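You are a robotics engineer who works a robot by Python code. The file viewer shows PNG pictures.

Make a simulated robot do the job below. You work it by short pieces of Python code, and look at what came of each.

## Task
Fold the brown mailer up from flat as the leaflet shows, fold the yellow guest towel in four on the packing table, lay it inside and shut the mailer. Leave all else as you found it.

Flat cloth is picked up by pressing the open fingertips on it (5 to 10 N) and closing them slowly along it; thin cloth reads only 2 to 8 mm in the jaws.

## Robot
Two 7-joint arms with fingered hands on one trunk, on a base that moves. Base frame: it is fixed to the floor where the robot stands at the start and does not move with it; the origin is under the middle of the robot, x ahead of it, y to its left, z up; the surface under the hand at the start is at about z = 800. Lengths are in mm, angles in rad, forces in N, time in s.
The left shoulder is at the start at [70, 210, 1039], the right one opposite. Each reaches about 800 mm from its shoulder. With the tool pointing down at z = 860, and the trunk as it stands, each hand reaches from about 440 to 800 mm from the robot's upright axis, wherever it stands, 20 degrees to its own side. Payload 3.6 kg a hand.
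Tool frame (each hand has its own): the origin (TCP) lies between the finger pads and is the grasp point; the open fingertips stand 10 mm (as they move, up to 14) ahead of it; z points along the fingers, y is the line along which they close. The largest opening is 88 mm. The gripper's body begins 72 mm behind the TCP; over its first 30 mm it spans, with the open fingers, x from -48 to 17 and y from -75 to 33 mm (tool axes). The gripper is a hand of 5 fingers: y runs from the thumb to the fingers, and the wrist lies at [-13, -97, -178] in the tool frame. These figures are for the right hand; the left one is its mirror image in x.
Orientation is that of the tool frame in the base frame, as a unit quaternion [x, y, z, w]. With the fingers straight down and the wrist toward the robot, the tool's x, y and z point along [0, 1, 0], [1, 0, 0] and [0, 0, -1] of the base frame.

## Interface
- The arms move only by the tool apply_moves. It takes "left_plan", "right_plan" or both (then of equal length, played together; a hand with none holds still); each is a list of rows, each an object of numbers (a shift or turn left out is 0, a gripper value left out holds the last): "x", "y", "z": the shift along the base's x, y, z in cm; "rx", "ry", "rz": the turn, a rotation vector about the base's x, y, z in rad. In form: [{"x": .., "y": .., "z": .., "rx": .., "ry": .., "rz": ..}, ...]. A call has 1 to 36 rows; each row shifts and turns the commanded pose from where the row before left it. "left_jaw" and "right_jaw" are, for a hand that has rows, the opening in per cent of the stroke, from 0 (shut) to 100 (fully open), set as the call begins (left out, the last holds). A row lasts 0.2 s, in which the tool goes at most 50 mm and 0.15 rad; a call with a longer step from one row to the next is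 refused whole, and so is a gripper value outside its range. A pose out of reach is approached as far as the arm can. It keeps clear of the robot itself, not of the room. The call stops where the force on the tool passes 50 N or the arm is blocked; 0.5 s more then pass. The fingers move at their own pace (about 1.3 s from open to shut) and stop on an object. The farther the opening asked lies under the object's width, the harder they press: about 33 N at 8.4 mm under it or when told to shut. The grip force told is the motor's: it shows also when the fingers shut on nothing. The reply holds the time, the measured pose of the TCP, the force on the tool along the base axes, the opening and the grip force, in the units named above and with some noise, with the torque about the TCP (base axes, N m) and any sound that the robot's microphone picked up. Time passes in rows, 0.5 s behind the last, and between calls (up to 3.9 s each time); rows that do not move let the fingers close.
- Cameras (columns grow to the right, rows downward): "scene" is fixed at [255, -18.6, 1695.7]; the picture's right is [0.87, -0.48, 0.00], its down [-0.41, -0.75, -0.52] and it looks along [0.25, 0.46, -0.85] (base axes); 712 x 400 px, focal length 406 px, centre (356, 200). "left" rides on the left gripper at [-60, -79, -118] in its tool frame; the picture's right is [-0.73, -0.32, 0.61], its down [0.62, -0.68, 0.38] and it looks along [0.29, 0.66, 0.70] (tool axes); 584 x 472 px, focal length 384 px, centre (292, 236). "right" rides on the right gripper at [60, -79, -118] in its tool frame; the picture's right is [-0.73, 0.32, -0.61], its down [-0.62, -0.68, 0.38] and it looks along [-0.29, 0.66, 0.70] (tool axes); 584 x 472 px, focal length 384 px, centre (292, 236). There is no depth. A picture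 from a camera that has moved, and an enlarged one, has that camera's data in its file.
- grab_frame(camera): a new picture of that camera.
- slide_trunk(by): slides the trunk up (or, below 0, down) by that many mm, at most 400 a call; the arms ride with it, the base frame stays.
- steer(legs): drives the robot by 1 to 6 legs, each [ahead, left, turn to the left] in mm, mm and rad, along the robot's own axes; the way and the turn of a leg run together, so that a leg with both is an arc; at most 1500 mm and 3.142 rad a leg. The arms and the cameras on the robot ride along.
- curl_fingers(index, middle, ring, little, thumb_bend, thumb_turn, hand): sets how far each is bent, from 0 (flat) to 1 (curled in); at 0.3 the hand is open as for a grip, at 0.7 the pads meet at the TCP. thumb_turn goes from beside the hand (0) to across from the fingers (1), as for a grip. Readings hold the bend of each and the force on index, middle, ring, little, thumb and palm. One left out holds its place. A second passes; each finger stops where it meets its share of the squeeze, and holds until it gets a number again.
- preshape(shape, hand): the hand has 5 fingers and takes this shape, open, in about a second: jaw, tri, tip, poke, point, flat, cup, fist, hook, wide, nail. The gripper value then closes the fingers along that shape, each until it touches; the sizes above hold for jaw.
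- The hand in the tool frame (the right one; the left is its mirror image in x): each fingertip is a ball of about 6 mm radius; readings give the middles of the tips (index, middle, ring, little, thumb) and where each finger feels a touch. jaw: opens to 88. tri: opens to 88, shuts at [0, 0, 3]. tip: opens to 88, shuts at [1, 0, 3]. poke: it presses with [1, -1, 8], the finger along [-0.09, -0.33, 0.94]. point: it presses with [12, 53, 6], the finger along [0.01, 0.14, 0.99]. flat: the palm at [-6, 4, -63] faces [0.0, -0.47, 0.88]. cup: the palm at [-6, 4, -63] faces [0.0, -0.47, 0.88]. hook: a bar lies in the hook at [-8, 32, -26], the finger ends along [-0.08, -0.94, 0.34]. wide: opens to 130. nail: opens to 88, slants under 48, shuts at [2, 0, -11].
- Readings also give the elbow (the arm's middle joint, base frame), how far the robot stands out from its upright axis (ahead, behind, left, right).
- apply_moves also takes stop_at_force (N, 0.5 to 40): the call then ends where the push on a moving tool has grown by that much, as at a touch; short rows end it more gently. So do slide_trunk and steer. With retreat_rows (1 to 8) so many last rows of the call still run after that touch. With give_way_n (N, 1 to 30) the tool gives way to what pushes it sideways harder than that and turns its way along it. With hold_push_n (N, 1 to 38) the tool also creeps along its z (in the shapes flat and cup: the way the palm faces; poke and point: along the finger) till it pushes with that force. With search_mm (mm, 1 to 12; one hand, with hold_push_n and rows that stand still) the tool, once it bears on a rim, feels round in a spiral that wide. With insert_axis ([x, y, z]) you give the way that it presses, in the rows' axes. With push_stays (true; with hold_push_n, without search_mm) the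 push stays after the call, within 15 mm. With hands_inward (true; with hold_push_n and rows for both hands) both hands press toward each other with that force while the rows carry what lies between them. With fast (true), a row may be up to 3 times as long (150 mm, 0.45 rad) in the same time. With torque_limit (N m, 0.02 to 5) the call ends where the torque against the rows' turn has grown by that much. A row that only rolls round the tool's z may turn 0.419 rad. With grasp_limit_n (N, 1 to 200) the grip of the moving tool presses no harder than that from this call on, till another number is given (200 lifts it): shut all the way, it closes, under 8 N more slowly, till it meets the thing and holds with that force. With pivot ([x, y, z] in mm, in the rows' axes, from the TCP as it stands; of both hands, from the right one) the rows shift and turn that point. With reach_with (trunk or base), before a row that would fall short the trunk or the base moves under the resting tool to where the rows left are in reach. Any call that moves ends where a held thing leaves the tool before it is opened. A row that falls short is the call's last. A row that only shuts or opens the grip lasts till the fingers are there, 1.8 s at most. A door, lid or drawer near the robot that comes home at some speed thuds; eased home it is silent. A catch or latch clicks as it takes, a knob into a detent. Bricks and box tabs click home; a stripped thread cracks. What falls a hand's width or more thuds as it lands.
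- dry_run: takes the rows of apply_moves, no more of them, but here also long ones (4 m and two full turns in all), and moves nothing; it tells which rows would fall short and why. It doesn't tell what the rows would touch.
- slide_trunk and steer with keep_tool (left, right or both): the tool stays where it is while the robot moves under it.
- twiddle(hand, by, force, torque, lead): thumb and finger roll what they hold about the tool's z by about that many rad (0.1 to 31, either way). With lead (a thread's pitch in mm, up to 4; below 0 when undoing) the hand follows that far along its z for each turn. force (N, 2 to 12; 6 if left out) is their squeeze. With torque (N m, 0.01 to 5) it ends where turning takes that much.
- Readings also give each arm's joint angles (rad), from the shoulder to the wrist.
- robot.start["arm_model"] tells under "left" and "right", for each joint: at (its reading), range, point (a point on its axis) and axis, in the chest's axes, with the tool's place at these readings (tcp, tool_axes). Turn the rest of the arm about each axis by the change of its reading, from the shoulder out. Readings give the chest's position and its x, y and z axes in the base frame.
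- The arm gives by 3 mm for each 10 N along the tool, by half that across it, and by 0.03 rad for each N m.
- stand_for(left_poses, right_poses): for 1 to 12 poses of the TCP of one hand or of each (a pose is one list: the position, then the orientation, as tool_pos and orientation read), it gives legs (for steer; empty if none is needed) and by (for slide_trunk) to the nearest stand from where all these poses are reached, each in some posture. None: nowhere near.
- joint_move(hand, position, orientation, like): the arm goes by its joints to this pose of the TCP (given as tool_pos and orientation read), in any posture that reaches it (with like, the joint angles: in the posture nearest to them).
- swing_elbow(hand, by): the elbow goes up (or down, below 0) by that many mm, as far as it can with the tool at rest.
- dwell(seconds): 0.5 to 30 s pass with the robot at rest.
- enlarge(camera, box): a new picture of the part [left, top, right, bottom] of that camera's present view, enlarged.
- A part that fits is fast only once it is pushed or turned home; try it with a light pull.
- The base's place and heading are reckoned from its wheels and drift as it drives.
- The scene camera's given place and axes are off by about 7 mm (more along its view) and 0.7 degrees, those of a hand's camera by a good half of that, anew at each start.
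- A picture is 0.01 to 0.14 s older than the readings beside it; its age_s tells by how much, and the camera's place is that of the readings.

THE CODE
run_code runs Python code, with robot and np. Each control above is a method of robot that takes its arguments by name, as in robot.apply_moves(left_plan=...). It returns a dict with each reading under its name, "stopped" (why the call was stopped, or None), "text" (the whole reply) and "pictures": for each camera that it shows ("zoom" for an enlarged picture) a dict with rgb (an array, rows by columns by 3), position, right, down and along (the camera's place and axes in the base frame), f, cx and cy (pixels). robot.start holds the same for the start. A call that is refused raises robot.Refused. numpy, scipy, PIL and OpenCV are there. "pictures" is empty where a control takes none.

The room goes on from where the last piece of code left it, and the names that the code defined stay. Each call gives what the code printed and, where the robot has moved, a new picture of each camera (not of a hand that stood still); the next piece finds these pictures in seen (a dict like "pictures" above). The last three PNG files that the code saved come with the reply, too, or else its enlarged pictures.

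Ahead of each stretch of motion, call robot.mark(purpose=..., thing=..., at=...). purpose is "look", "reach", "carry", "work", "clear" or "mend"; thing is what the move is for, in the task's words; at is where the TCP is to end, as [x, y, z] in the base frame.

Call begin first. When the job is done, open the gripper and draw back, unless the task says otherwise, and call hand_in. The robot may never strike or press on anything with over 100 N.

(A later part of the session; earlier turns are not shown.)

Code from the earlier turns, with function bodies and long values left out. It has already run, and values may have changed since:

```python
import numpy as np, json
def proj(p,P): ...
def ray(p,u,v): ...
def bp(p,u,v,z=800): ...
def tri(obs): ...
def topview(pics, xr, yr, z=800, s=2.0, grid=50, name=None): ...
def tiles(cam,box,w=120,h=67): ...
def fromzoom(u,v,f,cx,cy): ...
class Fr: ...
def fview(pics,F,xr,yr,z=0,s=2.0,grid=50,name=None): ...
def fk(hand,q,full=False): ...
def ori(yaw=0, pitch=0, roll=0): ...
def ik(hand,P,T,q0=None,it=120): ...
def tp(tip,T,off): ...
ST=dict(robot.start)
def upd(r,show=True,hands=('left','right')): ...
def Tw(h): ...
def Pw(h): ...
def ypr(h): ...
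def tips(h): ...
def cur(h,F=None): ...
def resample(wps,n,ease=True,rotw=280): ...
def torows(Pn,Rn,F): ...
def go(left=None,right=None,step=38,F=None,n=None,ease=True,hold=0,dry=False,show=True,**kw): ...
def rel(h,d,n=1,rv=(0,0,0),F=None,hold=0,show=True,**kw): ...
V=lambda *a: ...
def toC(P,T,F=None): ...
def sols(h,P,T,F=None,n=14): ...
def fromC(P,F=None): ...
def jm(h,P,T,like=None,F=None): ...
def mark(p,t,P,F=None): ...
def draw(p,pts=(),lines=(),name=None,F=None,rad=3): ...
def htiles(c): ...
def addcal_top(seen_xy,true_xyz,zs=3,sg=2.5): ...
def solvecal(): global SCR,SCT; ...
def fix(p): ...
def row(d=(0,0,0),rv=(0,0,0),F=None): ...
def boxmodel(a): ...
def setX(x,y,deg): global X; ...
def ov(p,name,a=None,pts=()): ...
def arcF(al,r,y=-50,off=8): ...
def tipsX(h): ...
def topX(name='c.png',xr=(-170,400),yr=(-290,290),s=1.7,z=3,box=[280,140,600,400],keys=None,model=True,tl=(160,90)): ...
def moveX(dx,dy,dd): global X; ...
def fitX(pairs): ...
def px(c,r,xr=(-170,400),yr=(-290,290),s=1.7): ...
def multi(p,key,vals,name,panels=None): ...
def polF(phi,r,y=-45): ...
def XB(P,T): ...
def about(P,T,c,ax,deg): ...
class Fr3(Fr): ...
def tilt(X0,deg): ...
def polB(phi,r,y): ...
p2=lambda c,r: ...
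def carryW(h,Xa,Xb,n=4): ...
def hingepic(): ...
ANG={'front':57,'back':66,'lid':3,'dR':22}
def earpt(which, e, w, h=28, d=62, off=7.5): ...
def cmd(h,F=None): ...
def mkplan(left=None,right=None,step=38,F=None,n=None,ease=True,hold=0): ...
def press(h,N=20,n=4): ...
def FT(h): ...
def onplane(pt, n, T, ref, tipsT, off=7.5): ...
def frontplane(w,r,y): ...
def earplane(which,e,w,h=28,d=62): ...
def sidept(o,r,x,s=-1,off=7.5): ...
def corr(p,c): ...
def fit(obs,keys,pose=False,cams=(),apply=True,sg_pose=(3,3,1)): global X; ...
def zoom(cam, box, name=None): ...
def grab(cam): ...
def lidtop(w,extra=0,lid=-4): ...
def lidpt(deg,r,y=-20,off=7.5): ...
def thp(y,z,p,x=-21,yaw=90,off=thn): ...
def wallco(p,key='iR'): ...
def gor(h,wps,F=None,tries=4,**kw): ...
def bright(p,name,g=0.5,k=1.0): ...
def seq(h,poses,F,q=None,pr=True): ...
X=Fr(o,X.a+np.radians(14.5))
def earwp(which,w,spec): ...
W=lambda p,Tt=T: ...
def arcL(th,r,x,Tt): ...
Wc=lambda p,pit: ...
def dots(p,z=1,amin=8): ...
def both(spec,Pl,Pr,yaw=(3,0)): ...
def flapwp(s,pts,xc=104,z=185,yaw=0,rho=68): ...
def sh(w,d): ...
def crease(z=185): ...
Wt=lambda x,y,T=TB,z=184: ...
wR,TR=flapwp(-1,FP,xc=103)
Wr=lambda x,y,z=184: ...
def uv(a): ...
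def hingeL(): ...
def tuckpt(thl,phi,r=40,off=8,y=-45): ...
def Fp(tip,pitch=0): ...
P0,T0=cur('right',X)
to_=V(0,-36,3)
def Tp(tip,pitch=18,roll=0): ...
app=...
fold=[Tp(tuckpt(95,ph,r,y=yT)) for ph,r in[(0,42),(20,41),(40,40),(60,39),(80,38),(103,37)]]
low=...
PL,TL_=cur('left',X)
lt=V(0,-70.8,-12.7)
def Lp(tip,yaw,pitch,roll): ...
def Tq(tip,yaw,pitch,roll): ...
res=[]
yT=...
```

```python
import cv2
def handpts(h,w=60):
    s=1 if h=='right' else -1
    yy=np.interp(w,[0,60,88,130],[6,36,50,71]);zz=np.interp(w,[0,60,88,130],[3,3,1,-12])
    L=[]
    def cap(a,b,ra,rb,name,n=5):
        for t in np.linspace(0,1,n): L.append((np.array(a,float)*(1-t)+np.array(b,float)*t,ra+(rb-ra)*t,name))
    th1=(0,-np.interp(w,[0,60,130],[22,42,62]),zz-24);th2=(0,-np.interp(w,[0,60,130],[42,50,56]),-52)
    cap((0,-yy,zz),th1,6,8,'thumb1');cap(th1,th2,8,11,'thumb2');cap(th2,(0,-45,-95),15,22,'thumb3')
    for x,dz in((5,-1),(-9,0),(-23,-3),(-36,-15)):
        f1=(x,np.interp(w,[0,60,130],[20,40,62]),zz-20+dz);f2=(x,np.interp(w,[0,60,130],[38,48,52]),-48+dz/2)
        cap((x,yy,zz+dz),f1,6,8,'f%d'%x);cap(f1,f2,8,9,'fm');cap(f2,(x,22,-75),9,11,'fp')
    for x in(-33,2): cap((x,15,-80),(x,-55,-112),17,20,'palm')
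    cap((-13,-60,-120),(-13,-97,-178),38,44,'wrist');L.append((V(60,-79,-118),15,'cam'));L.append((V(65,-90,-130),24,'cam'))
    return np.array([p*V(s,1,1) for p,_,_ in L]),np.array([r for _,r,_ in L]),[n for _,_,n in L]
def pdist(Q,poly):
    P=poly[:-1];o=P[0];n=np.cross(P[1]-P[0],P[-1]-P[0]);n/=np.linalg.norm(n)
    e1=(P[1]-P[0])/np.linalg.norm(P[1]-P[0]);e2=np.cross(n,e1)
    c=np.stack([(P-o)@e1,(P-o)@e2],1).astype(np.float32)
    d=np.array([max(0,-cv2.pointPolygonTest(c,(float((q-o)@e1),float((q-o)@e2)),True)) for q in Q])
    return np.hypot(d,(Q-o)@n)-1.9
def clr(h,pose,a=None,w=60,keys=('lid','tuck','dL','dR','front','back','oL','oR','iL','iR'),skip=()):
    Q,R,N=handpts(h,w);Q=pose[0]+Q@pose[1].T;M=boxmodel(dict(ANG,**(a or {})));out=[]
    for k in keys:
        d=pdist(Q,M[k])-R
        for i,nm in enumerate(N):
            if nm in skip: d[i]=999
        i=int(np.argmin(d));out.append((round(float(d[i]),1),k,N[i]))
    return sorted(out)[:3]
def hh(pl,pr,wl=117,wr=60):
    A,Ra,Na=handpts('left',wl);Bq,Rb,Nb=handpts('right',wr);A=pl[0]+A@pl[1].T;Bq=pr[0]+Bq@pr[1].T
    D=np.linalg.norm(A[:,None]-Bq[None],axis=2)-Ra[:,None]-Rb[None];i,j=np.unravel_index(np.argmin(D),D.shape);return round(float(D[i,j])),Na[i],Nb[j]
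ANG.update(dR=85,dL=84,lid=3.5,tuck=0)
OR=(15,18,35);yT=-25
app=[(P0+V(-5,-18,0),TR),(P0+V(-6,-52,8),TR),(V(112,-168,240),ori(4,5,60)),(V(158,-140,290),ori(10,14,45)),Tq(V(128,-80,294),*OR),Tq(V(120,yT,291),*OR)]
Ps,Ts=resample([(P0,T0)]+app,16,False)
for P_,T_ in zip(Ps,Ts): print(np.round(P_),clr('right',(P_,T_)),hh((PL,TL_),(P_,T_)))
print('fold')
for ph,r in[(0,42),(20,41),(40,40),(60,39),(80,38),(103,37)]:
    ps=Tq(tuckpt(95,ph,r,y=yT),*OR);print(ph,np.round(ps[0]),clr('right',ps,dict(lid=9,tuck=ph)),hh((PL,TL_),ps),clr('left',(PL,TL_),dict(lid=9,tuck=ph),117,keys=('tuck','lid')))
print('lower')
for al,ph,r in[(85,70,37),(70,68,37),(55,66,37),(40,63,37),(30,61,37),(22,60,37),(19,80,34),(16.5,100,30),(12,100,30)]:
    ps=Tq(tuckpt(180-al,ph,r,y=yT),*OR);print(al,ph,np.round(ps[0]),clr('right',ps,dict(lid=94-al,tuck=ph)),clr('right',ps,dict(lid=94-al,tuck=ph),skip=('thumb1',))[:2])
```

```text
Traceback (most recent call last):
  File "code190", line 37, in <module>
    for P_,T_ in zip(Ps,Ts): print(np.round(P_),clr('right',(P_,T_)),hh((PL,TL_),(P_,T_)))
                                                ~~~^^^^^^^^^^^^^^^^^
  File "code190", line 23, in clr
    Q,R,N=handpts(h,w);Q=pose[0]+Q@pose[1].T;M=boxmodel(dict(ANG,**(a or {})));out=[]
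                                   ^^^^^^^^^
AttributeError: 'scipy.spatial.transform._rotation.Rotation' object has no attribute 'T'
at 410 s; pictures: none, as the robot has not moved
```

```python
def path(wps,n):
    Ps,Ts=resample(wps,n,False)
    return [(np.array(Ps[i]),Ts[i].as_matrix() if hasattr(Ts[i],'as_matrix') else Ts[i]) for i in range(len(Ps))]
for ps in path([(P0,T0)]+app,16): print(np.round(ps[0]),clr('right',ps),hh((PL,TL_),ps))
print('fold')
for ph,r in[(0,42),(20,41),(40,40),(60,39),(80,38),(103,37)]:
    ps=Tq(tuckpt(95,ph,r,y=yT),*OR);print(ph,np.round(ps[0]),clr('right',ps,dict(lid=9,tuck=ph)),hh((PL,TL_),ps),clr('left',(PL,TL_),dict(lid=9,tuck=ph),117,keys=('tuck','lid')))
print('lower')
for al,ph,r in[(85,70,37),(70,68,37),(55,66,37),(40,63,37),(30,61,37),(22,60,37),(19,80,34),(16.5,100,30),(12,100,30)]:
    ps=Tq(tuckpt(180-al,ph,r,y=yT),*OR);print(al,ph,np.round(ps[0]),clr('right',ps,dict(lid=94-al,tuck=ph)),clr('right',ps,dict(lid=94-al,tuck=ph),skip=('thumb1',))[:2])
```

```text
[101. -94. 186.] [(-10.4, 'dR', 'thumb2'), (27.7, 'lid', 'f5'), (46.8, 'tuck', 'palm')] (83, 'palm', 'thumb1')
[  96. -114.  186.] [(-8.3, 'dR', 'thumb1'), (22.7, 'lid', 'f5'), (54.0, 'tuck', 'f5')] (92, 'palm', 'thumb1')
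[  95. -133.  190.] [(1.1, 'dR', 'thumb1'), (24.3, 'lid', 'f5'), (56.2, 'tuck', 'f5')] (106, 'palm', 'thumb1')
[  97. -149.  199.] [(17.3, 'dR', 'thumb1'), (33.7, 'lid', 'f5'), (56.3, 'tuck', 'f5')] (122, 'palm', 'thumb1')
[ 103. -157.  216.] [(26.8, 'dR', 'thumb1'), (42.7, 'lid', 'f5'), (53.0, 'tuck', 'f5')] (140, 'palm', 'thumb1')
[ 109. -165.  233.] [(36.3, 'dR', 'thumb1'), (46.6, 'lid', 'thumb1'), (54.7, 'tuck', 'thumb1')] (158, 'palm', 'thumb1')
[ 118. -164.  247.] [(37.9, 'dR', 'thumb1'), (42.8, 'lid', 'thumb1'), (48.4, 'tuck', 'thumb1')] (168, 'palm', 'thumb1')
[ 129. -158.  258.] [(34.3, 'lid', 'thumb1'), (34.9, 'dR', 'thumb1'), (39.7, 'tuck', 'thumb1')] (175, 'palm', 'thumb1')
[ 140. -151.  270.] [(30.2, 'lid', 'thumb1'), (33.5, 'tuck', 'thumb1'), (33.6, 'dR', 'thumb1')] (178, 'wrist', 'thumb1')
[ 150. -145.  282.] [(30.5, 'tuck', 'thumb1'), (32.6, 'lid', 'thumb1'), (37.7, 'dR', 'thumb1')] (180, 'wrist', 'thumb1')
[ 158. -135.  291.] [(26.9, 'tuck', 'thumb1'), (36.3, 'lid', 'thumb1'), (42.4, 'dR', 'thumb1')] (179, 'wrist', 'thumb1')
[ 159. -116.  296.] [(17.0, 'tuck', 'thumb1'), (35.0, 'lid', 'thumb1'), (41.9, 'dR', 'thumb1')] (165, 'wrist', 'thumb1')
[160. -96. 301.] [(12.0, 'tuck', 'thumb1'), (39.2, 'lid', 'thumb1'), (48.3, 'dR', 'thumb1')] (153, 'wrist', 'thumb1')
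[161. -77. 306.] [(10.9, 'tuck', 'thumb1'), (43.5, 'lid', 'thumb1'), (59.6, 'dR', 'thumb1')] (142, 'wrist', 'thumb1')
[159. -57. 307.] [(7.9, 'tuck', 'thumb1'), (42.6, 'lid', 'thumb1'), (69.4, 'dR', 'thumb1')] (128, 'wrist', 'thumb1')
[156. -38. 306.] [(4.8, 'tuck', 'thumb1'), (40.3, 'lid', 'thumb1'), (79.6, 'dR', 'thumb1')] (113, 'wrist', 'thumb1')
[153. -18. 304.] [(1.8, 'tuck', 'thumb1'), (38.1, 'lid', 'thumb1'), (87.5, 'dR', 'thumb3')] (100, 'wrist', 'thumb1')
fold
0 [121. -18. 304.] [(-5.5, 'tuck', 'thumb1'), (34.9, 'lid', 'thumb1'), (88.7, 'dR', 'thumb3')] (89, 'wrist', 'thumb1') [(-14.6, 'lid', 'wrist'), (25.3, 'tuck', 'wrist')]
20 [106. -18. 302.] [(-1.1, 'tuck', 'thumb1'), (33.9, 'lid', 'thumb1'), (90.0, 'dR', 'thumb3')] (85, 'wrist', 'thumb1') [(-14.6, 'lid', 'wrist'), (25.3, 'tuck', 'wrist')]
40 [ 94. -18. 295.] [(0.1, 'tuck', 'thumb1'), (32.9, 'lid', 'thumb1'), (86.2, 'dR', 'palm')] (79, 'wrist', 'thumb1') [(-14.6, 'lid', 'wrist'), (25.3, 'tuck', 'wrist')]
60 [ 84. -18. 285.] [(0.1, 'tuck', 'thumb1'), (31.9, 'lid', 'thumb1'), (77.1, 'dR', 'palm')] (72, 'wrist', 'thumb1') [(-14.6, 'lid', 'wrist'), (25.3, 'tuck', 'wrist')]
80 [ 79. -18. 273.] [(0.1, 'tuck', 'thumb1'), (30.9, 'lid', 'thumb1'), (65.2, 'dR', 'palm')] (63, 'wrist', 'thumb1') [(-14.6, 'lid', 'wrist'), (22.5, 'tuck', 'wrist')]
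103 [ 79. -18. 258.] [(0.1, 'tuck', 'thumb1'), (26.5, 'lid', 'f5'), (50.7, 'dR', 'palm')] (53, 'wrist', 'thumb1') [(-14.6, 'lid', 'wrist'), (9.3, 'tuck', 'wrist')]
lower
85 70 [ 83. -18. 279.] [(0.1, 'tuck', 'thumb1'), (30.0, 'lid', 'thumb1'), (71.0, 'dR', 'palm')] [(12.3, 'tuck', 'thumb2'), (42.0, 'lid', 'f-9')]
70 68 [ 32. -18. 260.] [(0.1, 'tuck', 'thumb1'), (30.0, 'lid', 'thumb1'), (62.9, 'dR', 'palm')] [(14.7, 'tuck', 'thumb2'), (34.4, 'lid', 'f-9')]
55 66 [-13. -18. 229.] [(0.1, 'tuck', 'thumb1'), (28.5, 'lid', 'f-9'), (54.1, 'dR', 'palm')] [(16.1, 'tuck', 'thumb2'), (28.5, 'lid', 'f-9')]
40 63 [-49. -18. 188.] [(0.1, 'tuck', 'thumb1'), (20.0, 'lid', 'f-23'), (45.3, 'dR', 'palm')] [(16.7, 'tuck', 'thumb2'), (20.0, 'lid', 'f-23')]
30 61 [-66. -18. 156.] [(0.1, 'tuck', 'thumb1'), (11.4, 'lid', 'f-23'), (39.4, 'dR', 'palm')] [(11.4, 'lid', 'f-23'), (16.6, 'tuck', 'thumb2')]
22 60 [-76. -18. 128.] [(0.1, 'tuck', 'thumb1'), (3.2, 'lid', 'f-23'), (34.3, 'dR', 'palm')] [(3.2, 'lid', 'f-23'), (16.2, 'tuck', 'thumb2')]
19 80 [-69. -18. 109.] [(-4.3, 'lid', 'f-23'), (0.1, 'tuck', 'thumb1'), (23.8, 'dR', 'palm')] [(-4.3, 'lid', 'f-23'), (13.1, 'tuck', 'thumb2')]
16.5 100 [-59. -18.  98.] [(-6.1, 'lid', 'f-23'), (0.1, 'tuck', 'thumb1'), (18.3, 'front', 'thumb1')] [(-6.1, 'lid', 'f-23'), (7.8, 'tuck', 'thumb2')]
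12 100 [-61. -18.  83.] [(-7.8, 'lid', 'f-23'), (0.1, 'tuck', 'thumb1'), (4.6, 'front', 'thumb1')] [(-7.8, 'lid', 'f-23'), (6.5, 'tuck', 'thumb2')]
at 410 s; pictures: none, as the robot has not moved
```

```python
OR=(15,15,35)
mark('reach',"mailer's tuck flap",V(158,-140,290),X)
pl=mkplan(right=[(P0+V(-4,-16,0),TR),(P0+V(-6,-52,8),TR),(V(112,-168,240),ori(4,5,60)),(V(158,-140,290),ori(10,12,45))],F=X,step=22)
pl['right_plan']=[row((-1,-1,0),F=X)]+pl['right_plan']
print(len(pl['right_plan']),robot.dry_run(**pl)['text'][:60])
r=upd(robot.apply_moves(**pl,right_jaw=46,grasp_limit_n=200),hands=['right','left'])
Tr_=Tw('right');print(np.round((FT('right')-Pw('right'))@Tr_,1))
z=zoom('scene',[370,150,540,320]);ov(z,'a.png')
p=grab('right');ov(p,'b.png')
```

```text
11 every row is in reach
right fingertips at the last pose, as 
t 413.9 right joints allow a turn about the tool's z of: [1.745, -0.698]
  right pos(B) [ 127.5 -143.3  288.5] ypr [10.2 11.6 44.8] F(B) [ 0.8 -0.1  0.4] w 60.6 ff [0.0, 0.0, 0.1, 0.1, 0.1, 0.0]
  left pos(B) [  9.4 -43.    3.4] ypr [-93.9  -0.1   0.7] F(B) [-1.5  2.2 25.6] w 115.2 ff [0.6, 4.1, 3.5, 0.1, 0.0, 0.0]
[[-510.3 -831.4  814.7]
 [-504.2 -843.2  816.8]
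 [-501.1 -857.1  820.8]
 [-502.3 -871.1  831.4]
 [-551.9 -863.   763.7]]
at 414 s; pictures: scene, right, a.png, b.png
```

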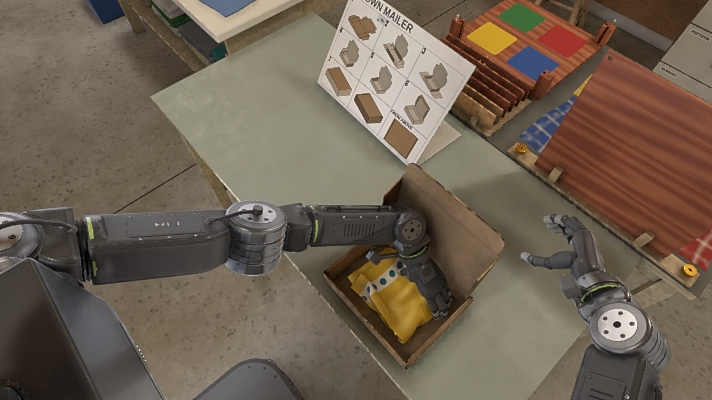

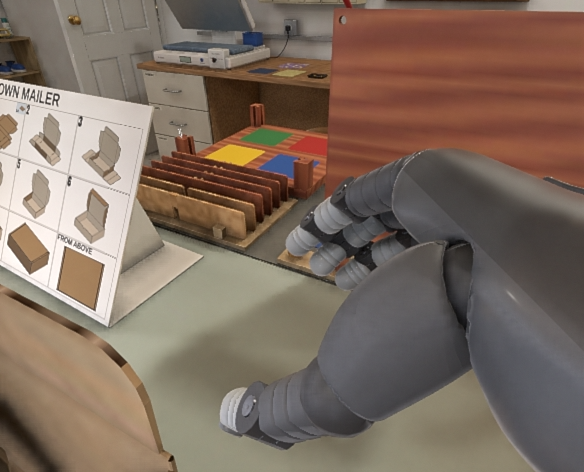

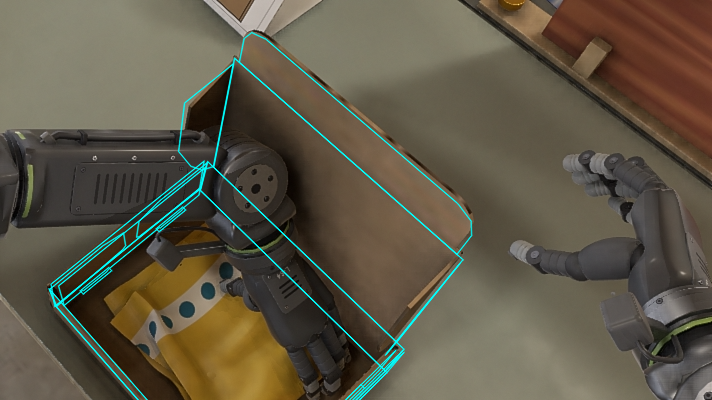

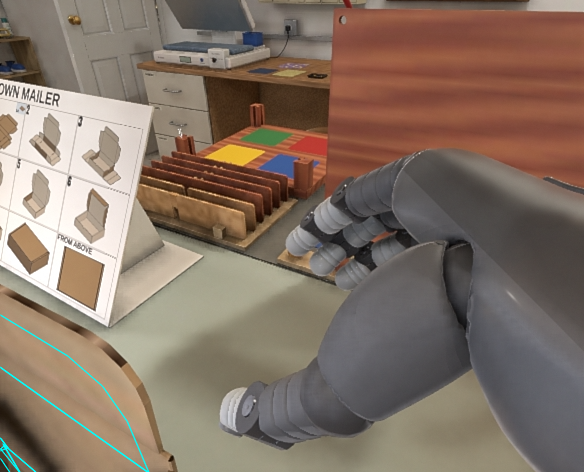

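```python
print(FT('right'))
z1=zoom('scene',[440,215,530,310]);ov(z1,'a.png')
z2=zoom('scene',[370,155,450,215]);ov(z2,'b.png')
z3=zoom('right',[0,270,230,472]);ov(z3,'c.png')
```

```text
[[  4.7  35.6   2.8]
 [ -8.7  36.3   3.1]
 [-23.   35.8  -0.3]
 [-36.7  37.3 -11.3]
 [ -0.1 -37.3   3.2]]
at 414 s; pictures: a.png, b.png, c.png
```

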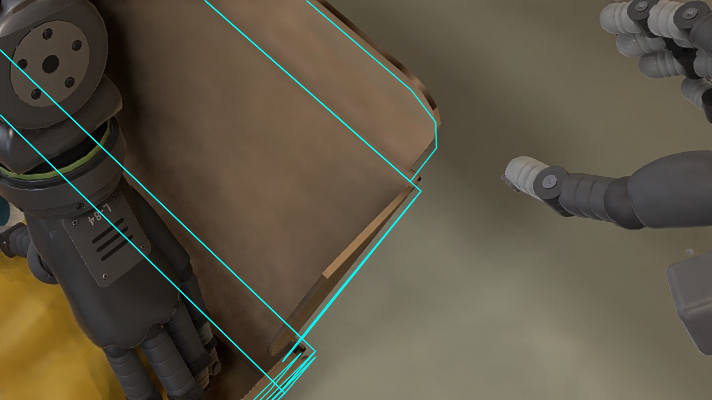

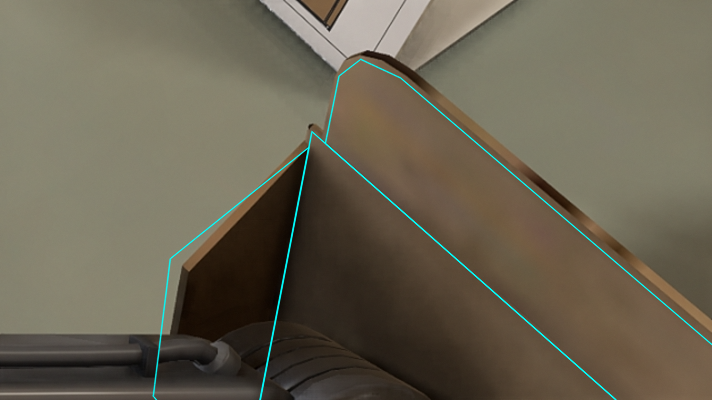

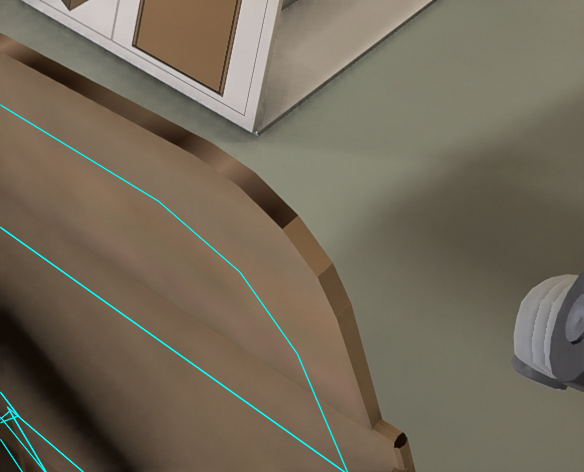

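```python
z4=zoom('scene',[315,255,425,375]);ov(z4,'c.png')
print('corner',tri([(z1,418,179),(z3,399,440)])[1],np.round(X.l(tri([(z1,418,179),(z3,399,440)])[0]),1))
obs=[(z1,None,(418,179),'lid',1),(z3,None,(399,440),'lid',1),(z2,None,(311,127),'lid',2),(z1,None,(325,276),'dR',4),(z2,None,(186,268),'dL',4),
     (z3,None,(100,105),'tuck',(3,4)),(z3,None,(358,340),'tuck',(0,1)),(z1,None,(370,48),'tuck',(3,4)),(z2,None,(550,191),'tuck',(3,4)),(z1,None,(302,350),'back',1)]
fit(obs,['lid','tuck','dR','dL'],pose=True,apply=False)
```

```text
corner [array([ 0.9, -3.1]), array([-0.9,  9.2])] [ 110.4 -112.3  241.6]
{'lid': 0.8, 'tuck': 1.8, 'dR': 91.9, 'dL': 93.3} pose [-5.1  1.   0. ] 0.95 {}
res [2.4 2.1 1.4 1.7 0.4 1.5 3.7 2.9 0.4 2.5]
at 414 s; pictures: c.png
```

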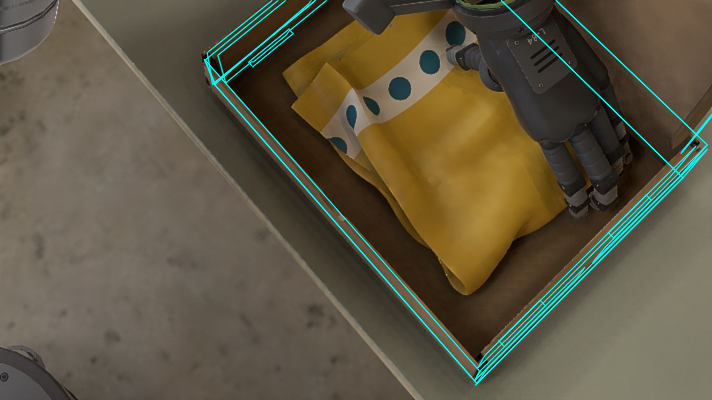

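```python
obs+=[(z4,None,(207,55),'front',2),(z4,None,(476,379),'front',1)]
fit(obs,['lid','tuck','dR','dL'],pose=True,apply=True,sg_pose=(2,2,0.7))
print(np.round(boxmodel(ANG)['tuck'][[0,3]],1),hingeL())
to_=V(0,-37.3,3.2);yT=-25
app=[Tq(V(142,-95,290),*OR),Tq(V(136,-40,291),*OR),Tq(V(120,yT,291),*OR)]
fold=[Tq(tuckpt(93,ph,r,off,y=yT),*OR) for ph,r,off in[(0,42,11),(20,41,9),(40,40,8),(60,39,8)]]
for ps in path([cur('right',X)]+app,8): print(np.round(ps[0]),clr('right',ps))
mark('work',"mailer's tuck flap",fold[-1][0],X)
r=go(right=app+fold,F=X,step=17)
print(tipsX('right'),ST['left_force'])
z=zoom('scene',[370,150,540,320]);ov(z,'a.png',dict(ANG,lid=7,tuck=60))
p=grab('right');ov(p,'b.png',dict(ANG,lid=7,tuck=60))
```

```text
{'lid': 1.8, 'tuck': 0.5, 'dR': 92.4, 'dL': 92.3} pose [-1.6  1.3  0. ] 0.31 {}
res [2.5 3.1 2.1 0.8 1.7 1.7 4.1 2.6 1.2 4.3 5.2 4.2]
[[ 107.3 -112.   248.6]
 [ 109.   -92.   301.6]] [100.08075371   0.          60.25749694]
[ 159. -142.  288.] [(29.8, 'tuck', 'thumb1'), (37.3, 'lid', 'thumb1'), (43.1, 'dR', 'thumb1')]
[ 164. -126.  292.] [(21.0, 'tuck', 'thumb1'), (35.0, 'lid', 'thumb1'), (41.7, 'dR', 'thumb1')]
[ 169. -111.  296.] [(19.2, 'tuck', 'thumb1'), (38.6, 'lid', 'thumb1'), (45.3, 'dR', 'thumb1')]
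[174. -95. 300.] [(19.3, 'tuck', 'thumb1'), (44.5, 'lid', 'thumb1'), (53.2, 'dR', 'thumb1')]
[176. -78. 302.] [(18.2, 'tuck', 'thumb1'), (46.7, 'lid', 'thumb1'), (61.1, 'dR', 'thumb1')]
[174. -61. 303.] [(14.7, 'tuck', 'thumb2'), (45.8, 'lid', 'thumb1'), (68.8, 'dR', 'thumb1')]
[172. -45. 303.] [(13.3, 'tuck', 'thumb2'), (44.9, 'lid', 'thumb1'), (77.8, 'dR', 'thumb1')]
[167. -29. 303.] [(9.3, 'tuck', 'thumb1'), (42.4, 'lid', 'thumb1'), (84.5, 'dR', 'thumb3')]
[155. -18. 303.] [(-1.8, 'tuck', 'thumb1'), (37.2, 'lid', 'thumb1'), (89.6, 'dR', 'thumb3')]
t 417.0 right joints allow a turn about the tool's z of: [2.094, 0.0] | the left wrist leant on something, up to 12 N
  right pos(B) [ 62.  -21.2 287.9] ypr [15.4 15.6 34.8] F(B) [6.5 0.5 3.5] w 59.8 ff [0.0, 0.0, 0.1, 0.1, 7.2, 0.0]
[[126.3  -5.4 297.8]
 [131.8 -15.1 290.4]
 [136.3 -28.1 285.1]
 [141.9 -44.7 286.7]
 [ 64.3 -25.1 276.5]] [2.4, 3.1, 27.0]
at 417 s; pictures: scene, right, a.png, b.png
```

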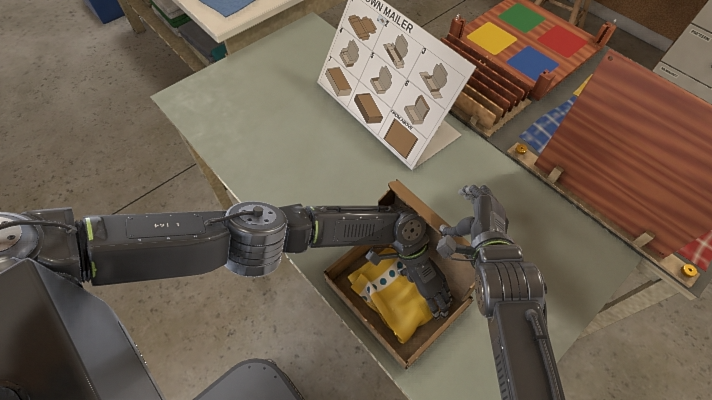

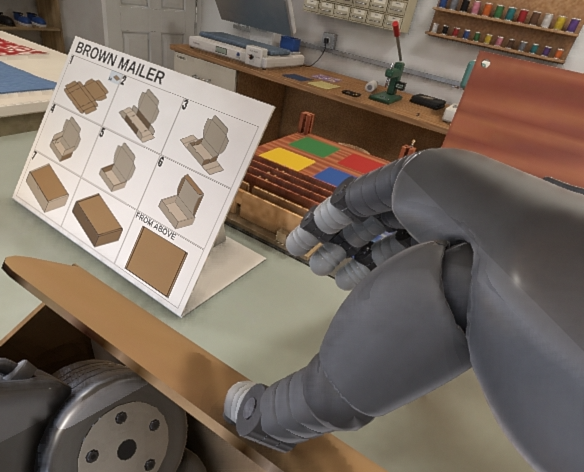

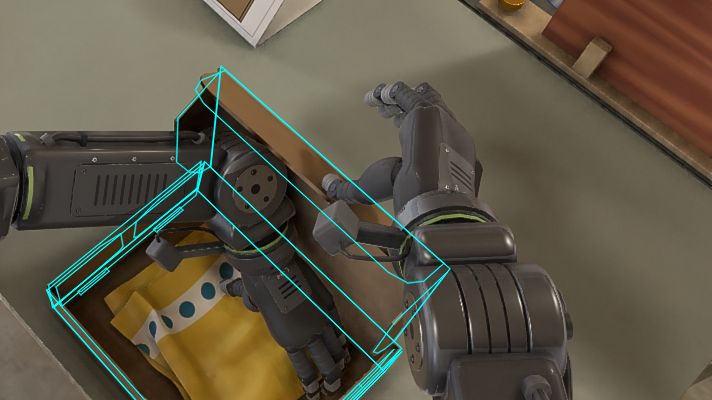

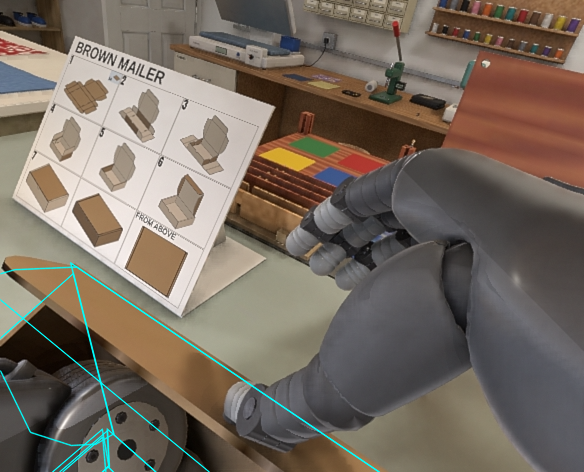

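```python
z2=zoom('scene',[365,165,445,225],'b.png')
z3=zoom('right',[0,235,290,470],'c.png')
a0=dict(ANG);ANG.update(lid=7,tuck=50)
obs=[(p,None,(75,266),'lid',2),(z,None,(219,68),'lid',2),(p,None,(100,345),'tuck',(3,4)),(p,None,(200,421),'tuck',(3,4)),(z,None,(280,165),'tuck',(3,4))]
fit(obs,['lid','tuck'],apply=True)
ov(z3,'a.png')
```

```text
{'lid': 7.2, 'tuck': 49.6} pose [0. 0. 0.] 0.0 {}
res [2.9 1.8 1.5 1.7 3.2]
at 418 s; pictures: b.png, c.png, a.png
```

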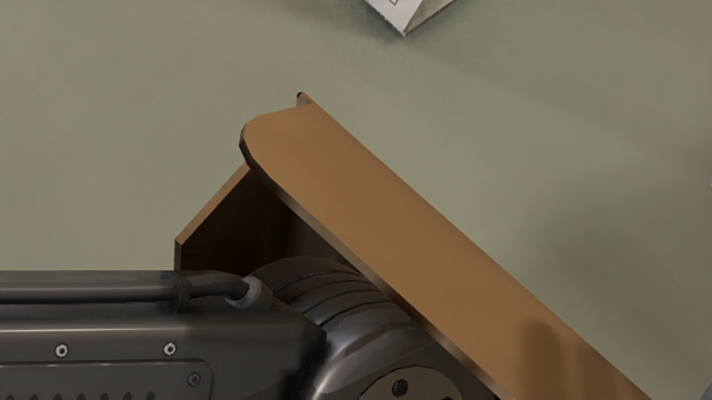

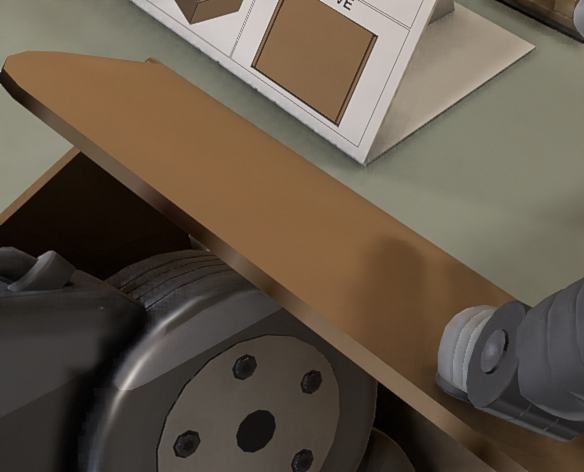

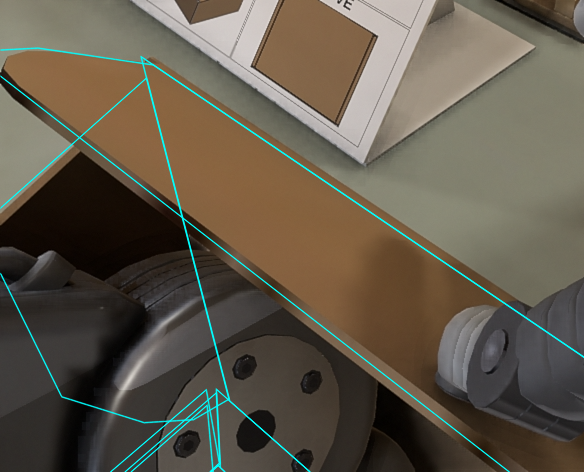

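```python
fold=[Tq(tuckpt(93,ph,r,8,y=yT),*OR) for ph,r in[(75,37.5),(92,36),(108,35)]]
mark('work',"mailer's tuck flap",fold[-1][0],X)
r=go(right=fold,F=X,step=10)
print(tipsX('right'),ST['left_force'])
ANG['tuck']=100
z=zoom('scene',[365,165,485,265]);ov(z,'a.png')
p=grab('right');ov(p,'b.png')
```

```text
t 419.2 right joints allow a turn about the tool's z of: [2.269, 0.0] | the left wrist leant on something, up to 12 N
  right pos(B) [ 57.1 -17.  256.6] ypr [15.4 14.5 35.1] F(B) [1.3 0.5 5.6] w 80.0 ff [0.0, 0.0, 0.0, 0.0, 4.4, 0.1]
[[121.6  -1.1 265.9]
 [126.9 -10.9 258.4]
 [131.3 -23.8 253. ]
 [137.  -40.4 254.4]
 [ 48.9 -24.8 246.6]] [1.5, 1.6, 25.5]
at 420 s; pictures: scene, right, a.png, b.png
```

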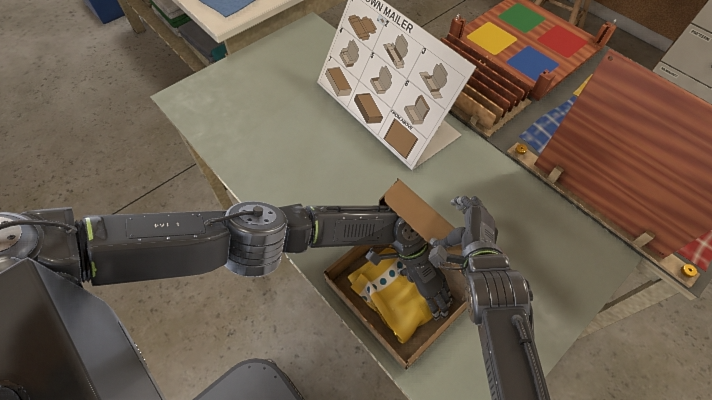

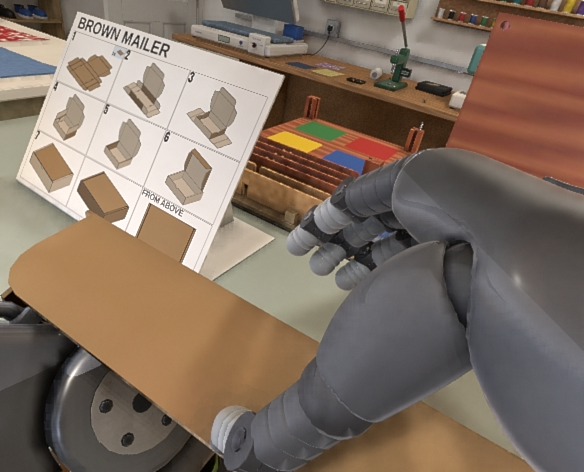

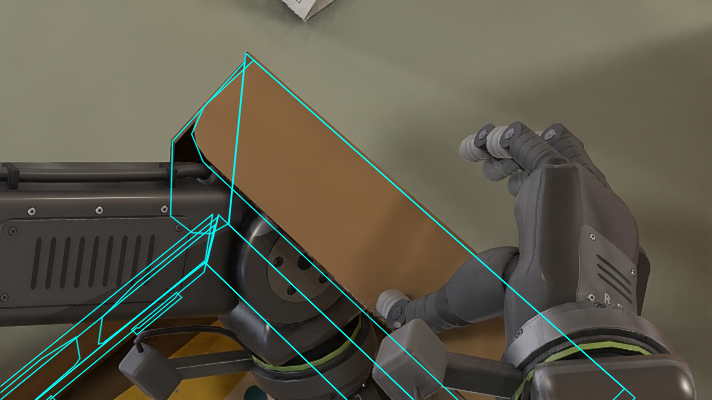

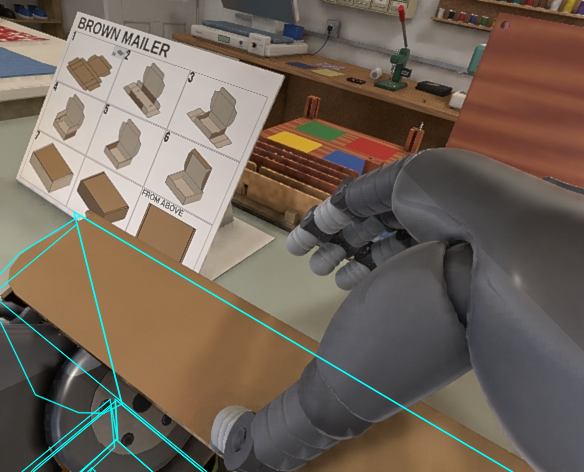

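```python
print(FT('right'));print({k:v for k,v in ST.items() if k.startswith('right_') and k not in('right_fingertips',)})
obs=[(p,None,(84,215),'lid',2),(z,None,(247,52),'lid',2),(p,None,(100,357),'tuck',(3,4)),(p,None,(190,428),'tuck',(3,4)),(z,None,(290,240),'tuck',(3,4)),(z,None,(380,170),'tuck',(0,7)),(p,None,(250,303),'tuck',(0,7)),(p,None,(500,452),'tuck',(0,7))]
fit(obs,['lid','tuck'],apply=False)
z3=zoom('right',[130,330,350,472],'c.png')
z2=zoom('scene',[425,225,475,265],'b.png')
```

```text
[[  4.7  35.6   2.8]
 [ -8.7  36.3   3.1]
 [-23.   35.8  -0.3]
 [-36.7  37.3 -11.3]
 [  1.6 -43.1   0.1]]
{'right_tool_pos': [568.3, 188.3, 1056.6], 'right_orientation': [0.457, 0.829, 0.258, -0.194], 'right_force': [1.2, 0.8, 5.6], 'right_torque': [-0.08, 0.17, -0.02], 'right_gripper_width': 80.0, 'right_gripper_force': 0.0, 'right_shape': 'wide', 'right_bend': [0.43, 0.43, 0.43, 0.43, 0.38, 0.98], 'right_finger forces': [0.0, 0.0, 0.0, 0.0, 4.4, 0.1], 'right_joint angles': [1.428, 0.784, -1.569, 1.651, 1.344, -0.415, 0.824], 'right_elbow': [346.7, -214.1, 1192.9], 'right_mean force': [1.28, -1.34, 0.01], 'right_touch': [None, None, None, None, [-1.9, -46.2, 7.5]], 'right_still pressing with': 22}
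{'lid': 6.2, 'tuck': 93.6} pose [0. 0. 0.] 0.0 {}
res [3.4 2.1 2.1 2.1 3.7 2.2 2.3 1. ]
at 422 s; pictures: c.png, b.png
```

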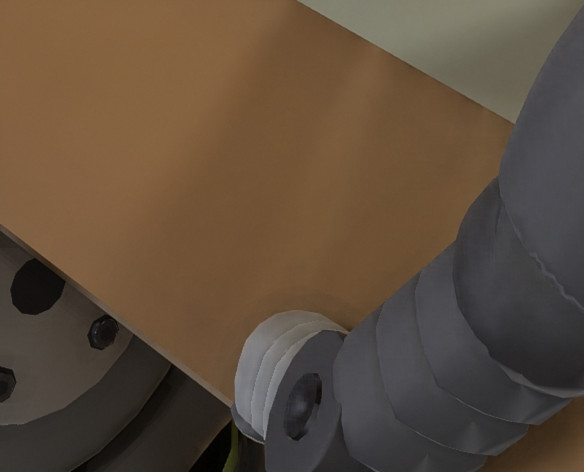

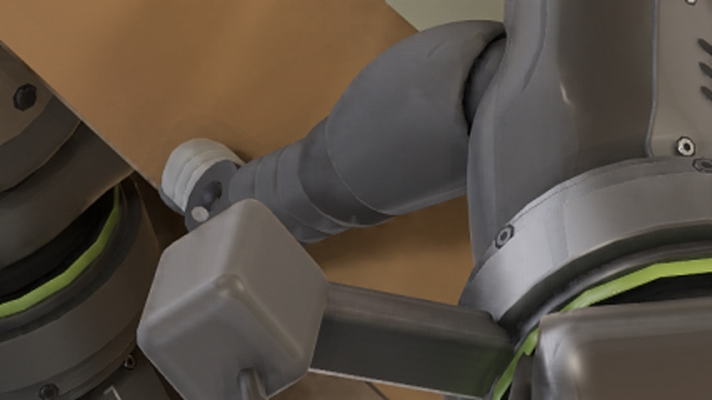

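```python
ANG.update(lid=7,tuck=72)
PL,TL_=cur('left',X);print(PL)
exitL=[(PL+V(-3,0,28),TL_),(V(0,-35,72),TL_),(V(-48,-10,105),ori(-92,0,0)),(V(-52,120,125),ori(-88,0,0)),(V(0,235,130),ori(-80,0,0))]
rlx=[Tq(tuckpt(93,ph,r,8,y=yT),*OR) for ph,r in[(90,34),(74,35)]]
for ps in path([(PL,TL_)]+exitL,18): print(np.round(ps[0]),clr('left',ps,w=117),hh(ps,rlx[-1]))
seq('left',exitL,X)
```

```text
[ 42.69632533 -40.16560822   4.8       ]
[ 43. -40.   5.] [(-12.9, 'lid', 'wrist'), (7.0, 'iR', 'f-36'), (13.0, 'oR', 'f-36')] (65, 'wrist', 'thumb1')
[ 40. -40.  27.] [(-11.6, 'lid', 'wrist'), (4.0, 'tuck', 'wrist'), (7.0, 'iR', 'f-36')] (50, 'wrist', 'thumb1')
[ 28. -39.  45.] [(-9.6, 'tuck', 'wrist'), (0.0, 'lid', 'wrist'), (9.5, 'iR', 'f-23')] (43, 'wrist', 'thumb1')
[ 12. -37.  60.] [(-20.5, 'tuck', 'wrist'), (13.5, 'iR', 'f-9'), (14.1, 'dL', 'wrist')] (42, 'wrist', 'thumb1')
[ -4. -33.  75.] [(-18.6, 'tuck', 'wrist'), (21.6, 'dL', 'wrist'), (24.3, 'iR', 'f-9')] (46, 'wrist', 'thumb1')
[-22. -24.  87.] [(-2.4, 'tuck', 'wrist'), (30.7, 'dL', 'wrist'), (38.8, 'dR', 'f-36')] (59, 'wrist', 'thumb1')
[-39. -15.  99.] [(16.7, 'tuck', 'wrist'), (42.9, 'dL', 'wrist'), (53.4, 'iR', 'f-9')] (72, 'wrist', 'thumb1')
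[-48.  -0. 107.] [(27.8, 'tuck', 'wrist'), (47.5, 'dL', 'wrist'), (64.1, 'front', 'f5')] (81, 'palm', 'thumb1')
[-49.  22. 110.] [(31.3, 'tuck', 'wrist'), (42.3, 'dL', 'wrist'), (58.1, 'iL', 'thumb1')] (88, 'palm', 'thumb1')
[-50.  44. 113.] [(38.3, 'tuck', 'wrist'), (38.8, 'dL', 'palm'), (52.8, 'iL', 'thumb1')] (94, 'palm', 'thumb1')
[-50.  67. 117.] [(38.6, 'dL', 'palm'), (47.0, 'tuck', 'wrist'), (55.1, 'oL', 'thumb1')] (105, 'palm', 'thumb1')
[-51.  89. 120.] [(40.6, 'dL', 'palm'), (55.1, 'tuck', 'palm'), (63.1, 'oL', 'thumb1')] (116, 'fm', 'thumb1')
[-52. 111. 124.] [(41.7, 'dL', 'palm'), (60.1, 'tuck', 'palm'), (76.6, 'oL', 'thumb1')] (127, 'fm', 'thumb1')
[-46. 132. 126.] [(36.7, 'dL', 'palm'), (61.4, 'tuck', 'palm'), (81.3, 'iL', 'f-9')] (137, 'fm', 'thumb1')
[-37. 153. 126.] [(30.3, 'dL', 'fp'), (61.2, 'tuck', 'palm'), (71.4, 'iL', 'f-9')] (149, 'fm', 'thumb1')
[-28. 173. 127.] [(21.3, 'dL', 'f-36'), (66.2, 'iL', 'f-9'), (67.3, 'tuck', 'palm')] (163, 'fm', 'thumb1')
[-19. 194. 128.] [(20.1, 'dL', 'f-36'), (63.7, 'lid', 'f-36'), (66.5, 'oL', 'f-9')] (179, 'fm', 'thumb1')
[ -9. 214. 129.] [(33.8, 'dL', 'f-36'), (62.8, 'lid', 'f-36'), (71.0, 'oL', 'f-9')] (196, 'fm', 'thumb1')
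[  0. 235. 130.] [(53.3, 'dL', 'f-23'), (69.4, 'lid', 'f-36'), (80.2, 'oL', 'f5')] (215, 'f-36', 'thumb1')
   [ 40. -40.  33.] [ 1.08 -0.04 -1.31  0.64  1.67 -1.02 -1.21] 0.0 0.36 elb [-211.  208.  292.]
   [  0. -35.  72.] [ 1.1   0.17 -1.38  1.13  1.58 -0.99 -0.87] 0.0 0.43 elb [-208.  275.  295.]
   [-48. -10. 105.] [ 1.13  0.37 -1.43  1.52  1.51 -0.96 -0.59] 0.0 0.45 elb [-214.  335.  308.]
   [-52. 120. 125.] [ 1.12  0.75 -1.38  1.75  1.63 -0.98 -0.69] 0.0 0.44 elb [-263.  439.  330.]
   [  0. 235. 130.] [ 1.12  0.91 -1.31  1.55  1.81 -1.04 -0.94] 0.0 0.38 elb [-291.  474.  345.]
at 422 s; pictures: none, as the robot has not moved
```

```python
exitL=[(V(38,-39,24),ori(-94,0,9)),(V(12,-35,58),ori(-93,0,15)),(V(-38,-10,100),ori(-92,0,8)),(V(-55,120,125),ori(-88,0,0)),(V(-10,235,130),ori(-80,0,0))]
for ps in path([(PL,TL_)]+exitL,22): print(np.round(ps[0]),clr('left',ps,w=117),hh(ps,rlx[-1]))
seq('left',exitL,X)
```

```text
[ 43. -40.   5.] [(-12.9, 'lid', 'wrist'), (7.0, 'iR', 'f-36'), (13.0, 'oR', 'f-36')] (65, 'wrist', 'thumb1')
[ 41. -40.  14.] [(0.8, 'lid', 'wrist'), (7.7, 'iR', 'f-36'), (12.6, 'dL', 'wrist')] (60, 'wrist', 'thumb1')
[ 38. -39.  22.] [(8.4, 'iR', 'f-36'), (12.1, 'dL', 'wrist'), (14.2, 'dR', 'f-36')] (59, 'wrist', 'thumb1')
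[ 29. -38.  36.] [(9.4, 'tuck', 'wrist'), (10.5, 'iR', 'f-36'), (15.8, 'dR', 'f-36')] (60, 'wrist', 'thumb1')
[ 17. -36.  51.] [(11.9, 'tuck', 'wrist'), (13.3, 'iR', 'f-23'), (19.3, 'oR', 'f-23')] (64, 'wrist', 'thumb1')
[  5. -32.  64.] [(17.8, 'tuck', 'wrist'), (20.1, 'iR', 'f5'), (25.9, 'oR', 'f5')] (69, 'wrist', 'thumb1')
[ -8. -25.  75.] [(22.6, 'tuck', 'wrist'), (31.1, 'iR', 'f5'), (36.4, 'oR', 'f5')] (74, 'wrist', 'thumb1')
[-22. -18.  86.] [(29.8, 'tuck', 'wrist'), (43.1, 'iR', 'f5'), (47.0, 'dR', 'f-36')] (80, 'wrist', 'thumb1')
[-35. -12.  97.] [(37.5, 'tuck', 'wrist'), (55.6, 'iR', 'f5'), (56.4, 'dL', 'wrist')] (81, 'palm', 'thumb1')
[-40.   4. 103.] [(39.6, 'tuck', 'wrist'), (53.4, 'dL', 'wrist'), (64.2, 'iL', 'thumb1')] (85, 'palm', 'thumb1')
[-42.  22. 106.] [(40.4, 'tuck', 'wrist'), (48.3, 'dL', 'wrist'), (54.9, 'iL', 'thumb1')] (89, 'palm', 'thumb1')
[-45.  40. 110.] [(43.9, 'tuck', 'wrist'), (44.2, 'dL', 'palm'), (50.1, 'iL', 'thumb1')] (94, 'palm', 'thumb1')
[-47.  59. 113.] [(41.9, 'dL', 'palm'), (49.2, 'tuck', 'wrist'), (51.1, 'iL', 'thumb1')] (102, 'palm', 'thumb1')
[-49.  77. 117.] [(42.6, 'dL', 'palm'), (55.0, 'tuck', 'palm'), (56.2, 'oL', 'thumb1')] (112, 'palm', 'thumb1')
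[-52.  95. 120.] [(43.6, 'dL', 'palm'), (58.9, 'tuck', 'palm'), (65.4, 'oL', 'thumb1')] (120, 'fm', 'thumb1')
[-54. 113. 124.] [(44.7, 'dL', 'palm'), (62.9, 'tuck', 'palm'), (76.9, 'front', 'f5')] (129, 'fm', 'thumb1')
[-51. 131. 125.] [(41.1, 'dL', 'palm'), (64.0, 'tuck', 'palm'), (80.8, 'front', 'f5')] (138, 'fm', 'thumb1')
[-44. 148. 126.] [(37.3, 'dL', 'fp'), (63.8, 'tuck', 'palm'), (73.4, 'iL', 'f-9')] (147, 'fm', 'thumb1')
[-37. 166. 127.] [(30.0, 'dL', 'fm'), (67.3, 'tuck', 'palm'), (67.6, 'iL', 'f-9')] (159, 'fm', 'thumb1')
[-30. 183. 128.] [(25.8, 'dL', 'f-36'), (65.7, 'iL', 'f-9'), (66.4, 'oL', 'f-9')] (171, 'fm', 'thumb1')
[-24. 200. 128.] [(28.0, 'dL', 'f-36'), (67.3, 'oL', 'f-9'), (68.1, 'iL', 'f-9')] (185, 'fm', 'thumb1')
[-17. 218. 129.] [(39.2, 'dL', 'f-36'), (70.7, 'lid', 'f-36'), (72.2, 'oL', 'f-9')] (200, 'fm', 'thumb1')
[-10. 235. 130.] [(55.0, 'dL', 'f-36'), (76.1, 'lid', 'f-36'), (80.2, 'oL', 'f5')] (215, 'f-36', 'thumb1')
   [ 38. -39.  24.] [ 1.02  0.07 -1.33  0.89  1.52 -0.87 -1.11] 0.0 0.47 elb [-217.  243.  275.]
   [ 12. -35.  58.] [ 1.04  0.24 -1.41  1.3   1.29 -0.79 -0.77] 0.0 0.62 elb [-218.  296.  280.]
   [-38. -10. 100.] [ 1.09  0.39 -1.41  1.59  1.33 -0.91 -0.56] 0.0 0.5 elb [-221.  341.  297.]
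   [-55. 120. 125.] [ 1.12  0.76 -1.38  1.77  1.62 -0.98 -0.68] 0.0 0.44 elb [-264.  441.  330.]
   [-10. 235. 130.] [ 1.11  0.94 -1.31  1.6   1.8  -1.02 -0.92] 0.0 0.39 elb [-298.  480.  346.]
at 422 s; pictures: none, as the robot has not moved
```

```python
mark('work',"mailer's tuck flap",rlx[-1][0],X)
r=go(right=rlx,F=X,step=9)
print(tipsX('right'),FT('right')[4],ST['right_touch'],ST['left_force'])
z=zoom('scene',[365,165,485,265]);ov(z,'a.png')
p=grab('right');ov(p,'b.png')
```

```text
t 423.1 right joints allow a turn about the tool's z of: [2.094, 0.0]
  right pos(B) [ 59.1 -21.4 277. ] ypr [15.5 14.8 34.9] F(B) [-0.2  0.4  1.2] w 60.0 ff [0.0, 0.0, 0.1, 0.0, 1.6, 0.1]
[[123.5  -5.5 286.5]
 [128.9 -15.3 279. ]
 [133.3 -28.2 273.7]
 [139.  -44.9 275.2]
 [ 56.6 -30.4 264.3]] [ -2.6 -38.8   1.7] [None, None, None, None, [-6.4, -40.0, 7.5]] [-0.3, -0.1, 25.2]
at 423 s; pictures: scene, right, a.png, b.png
```

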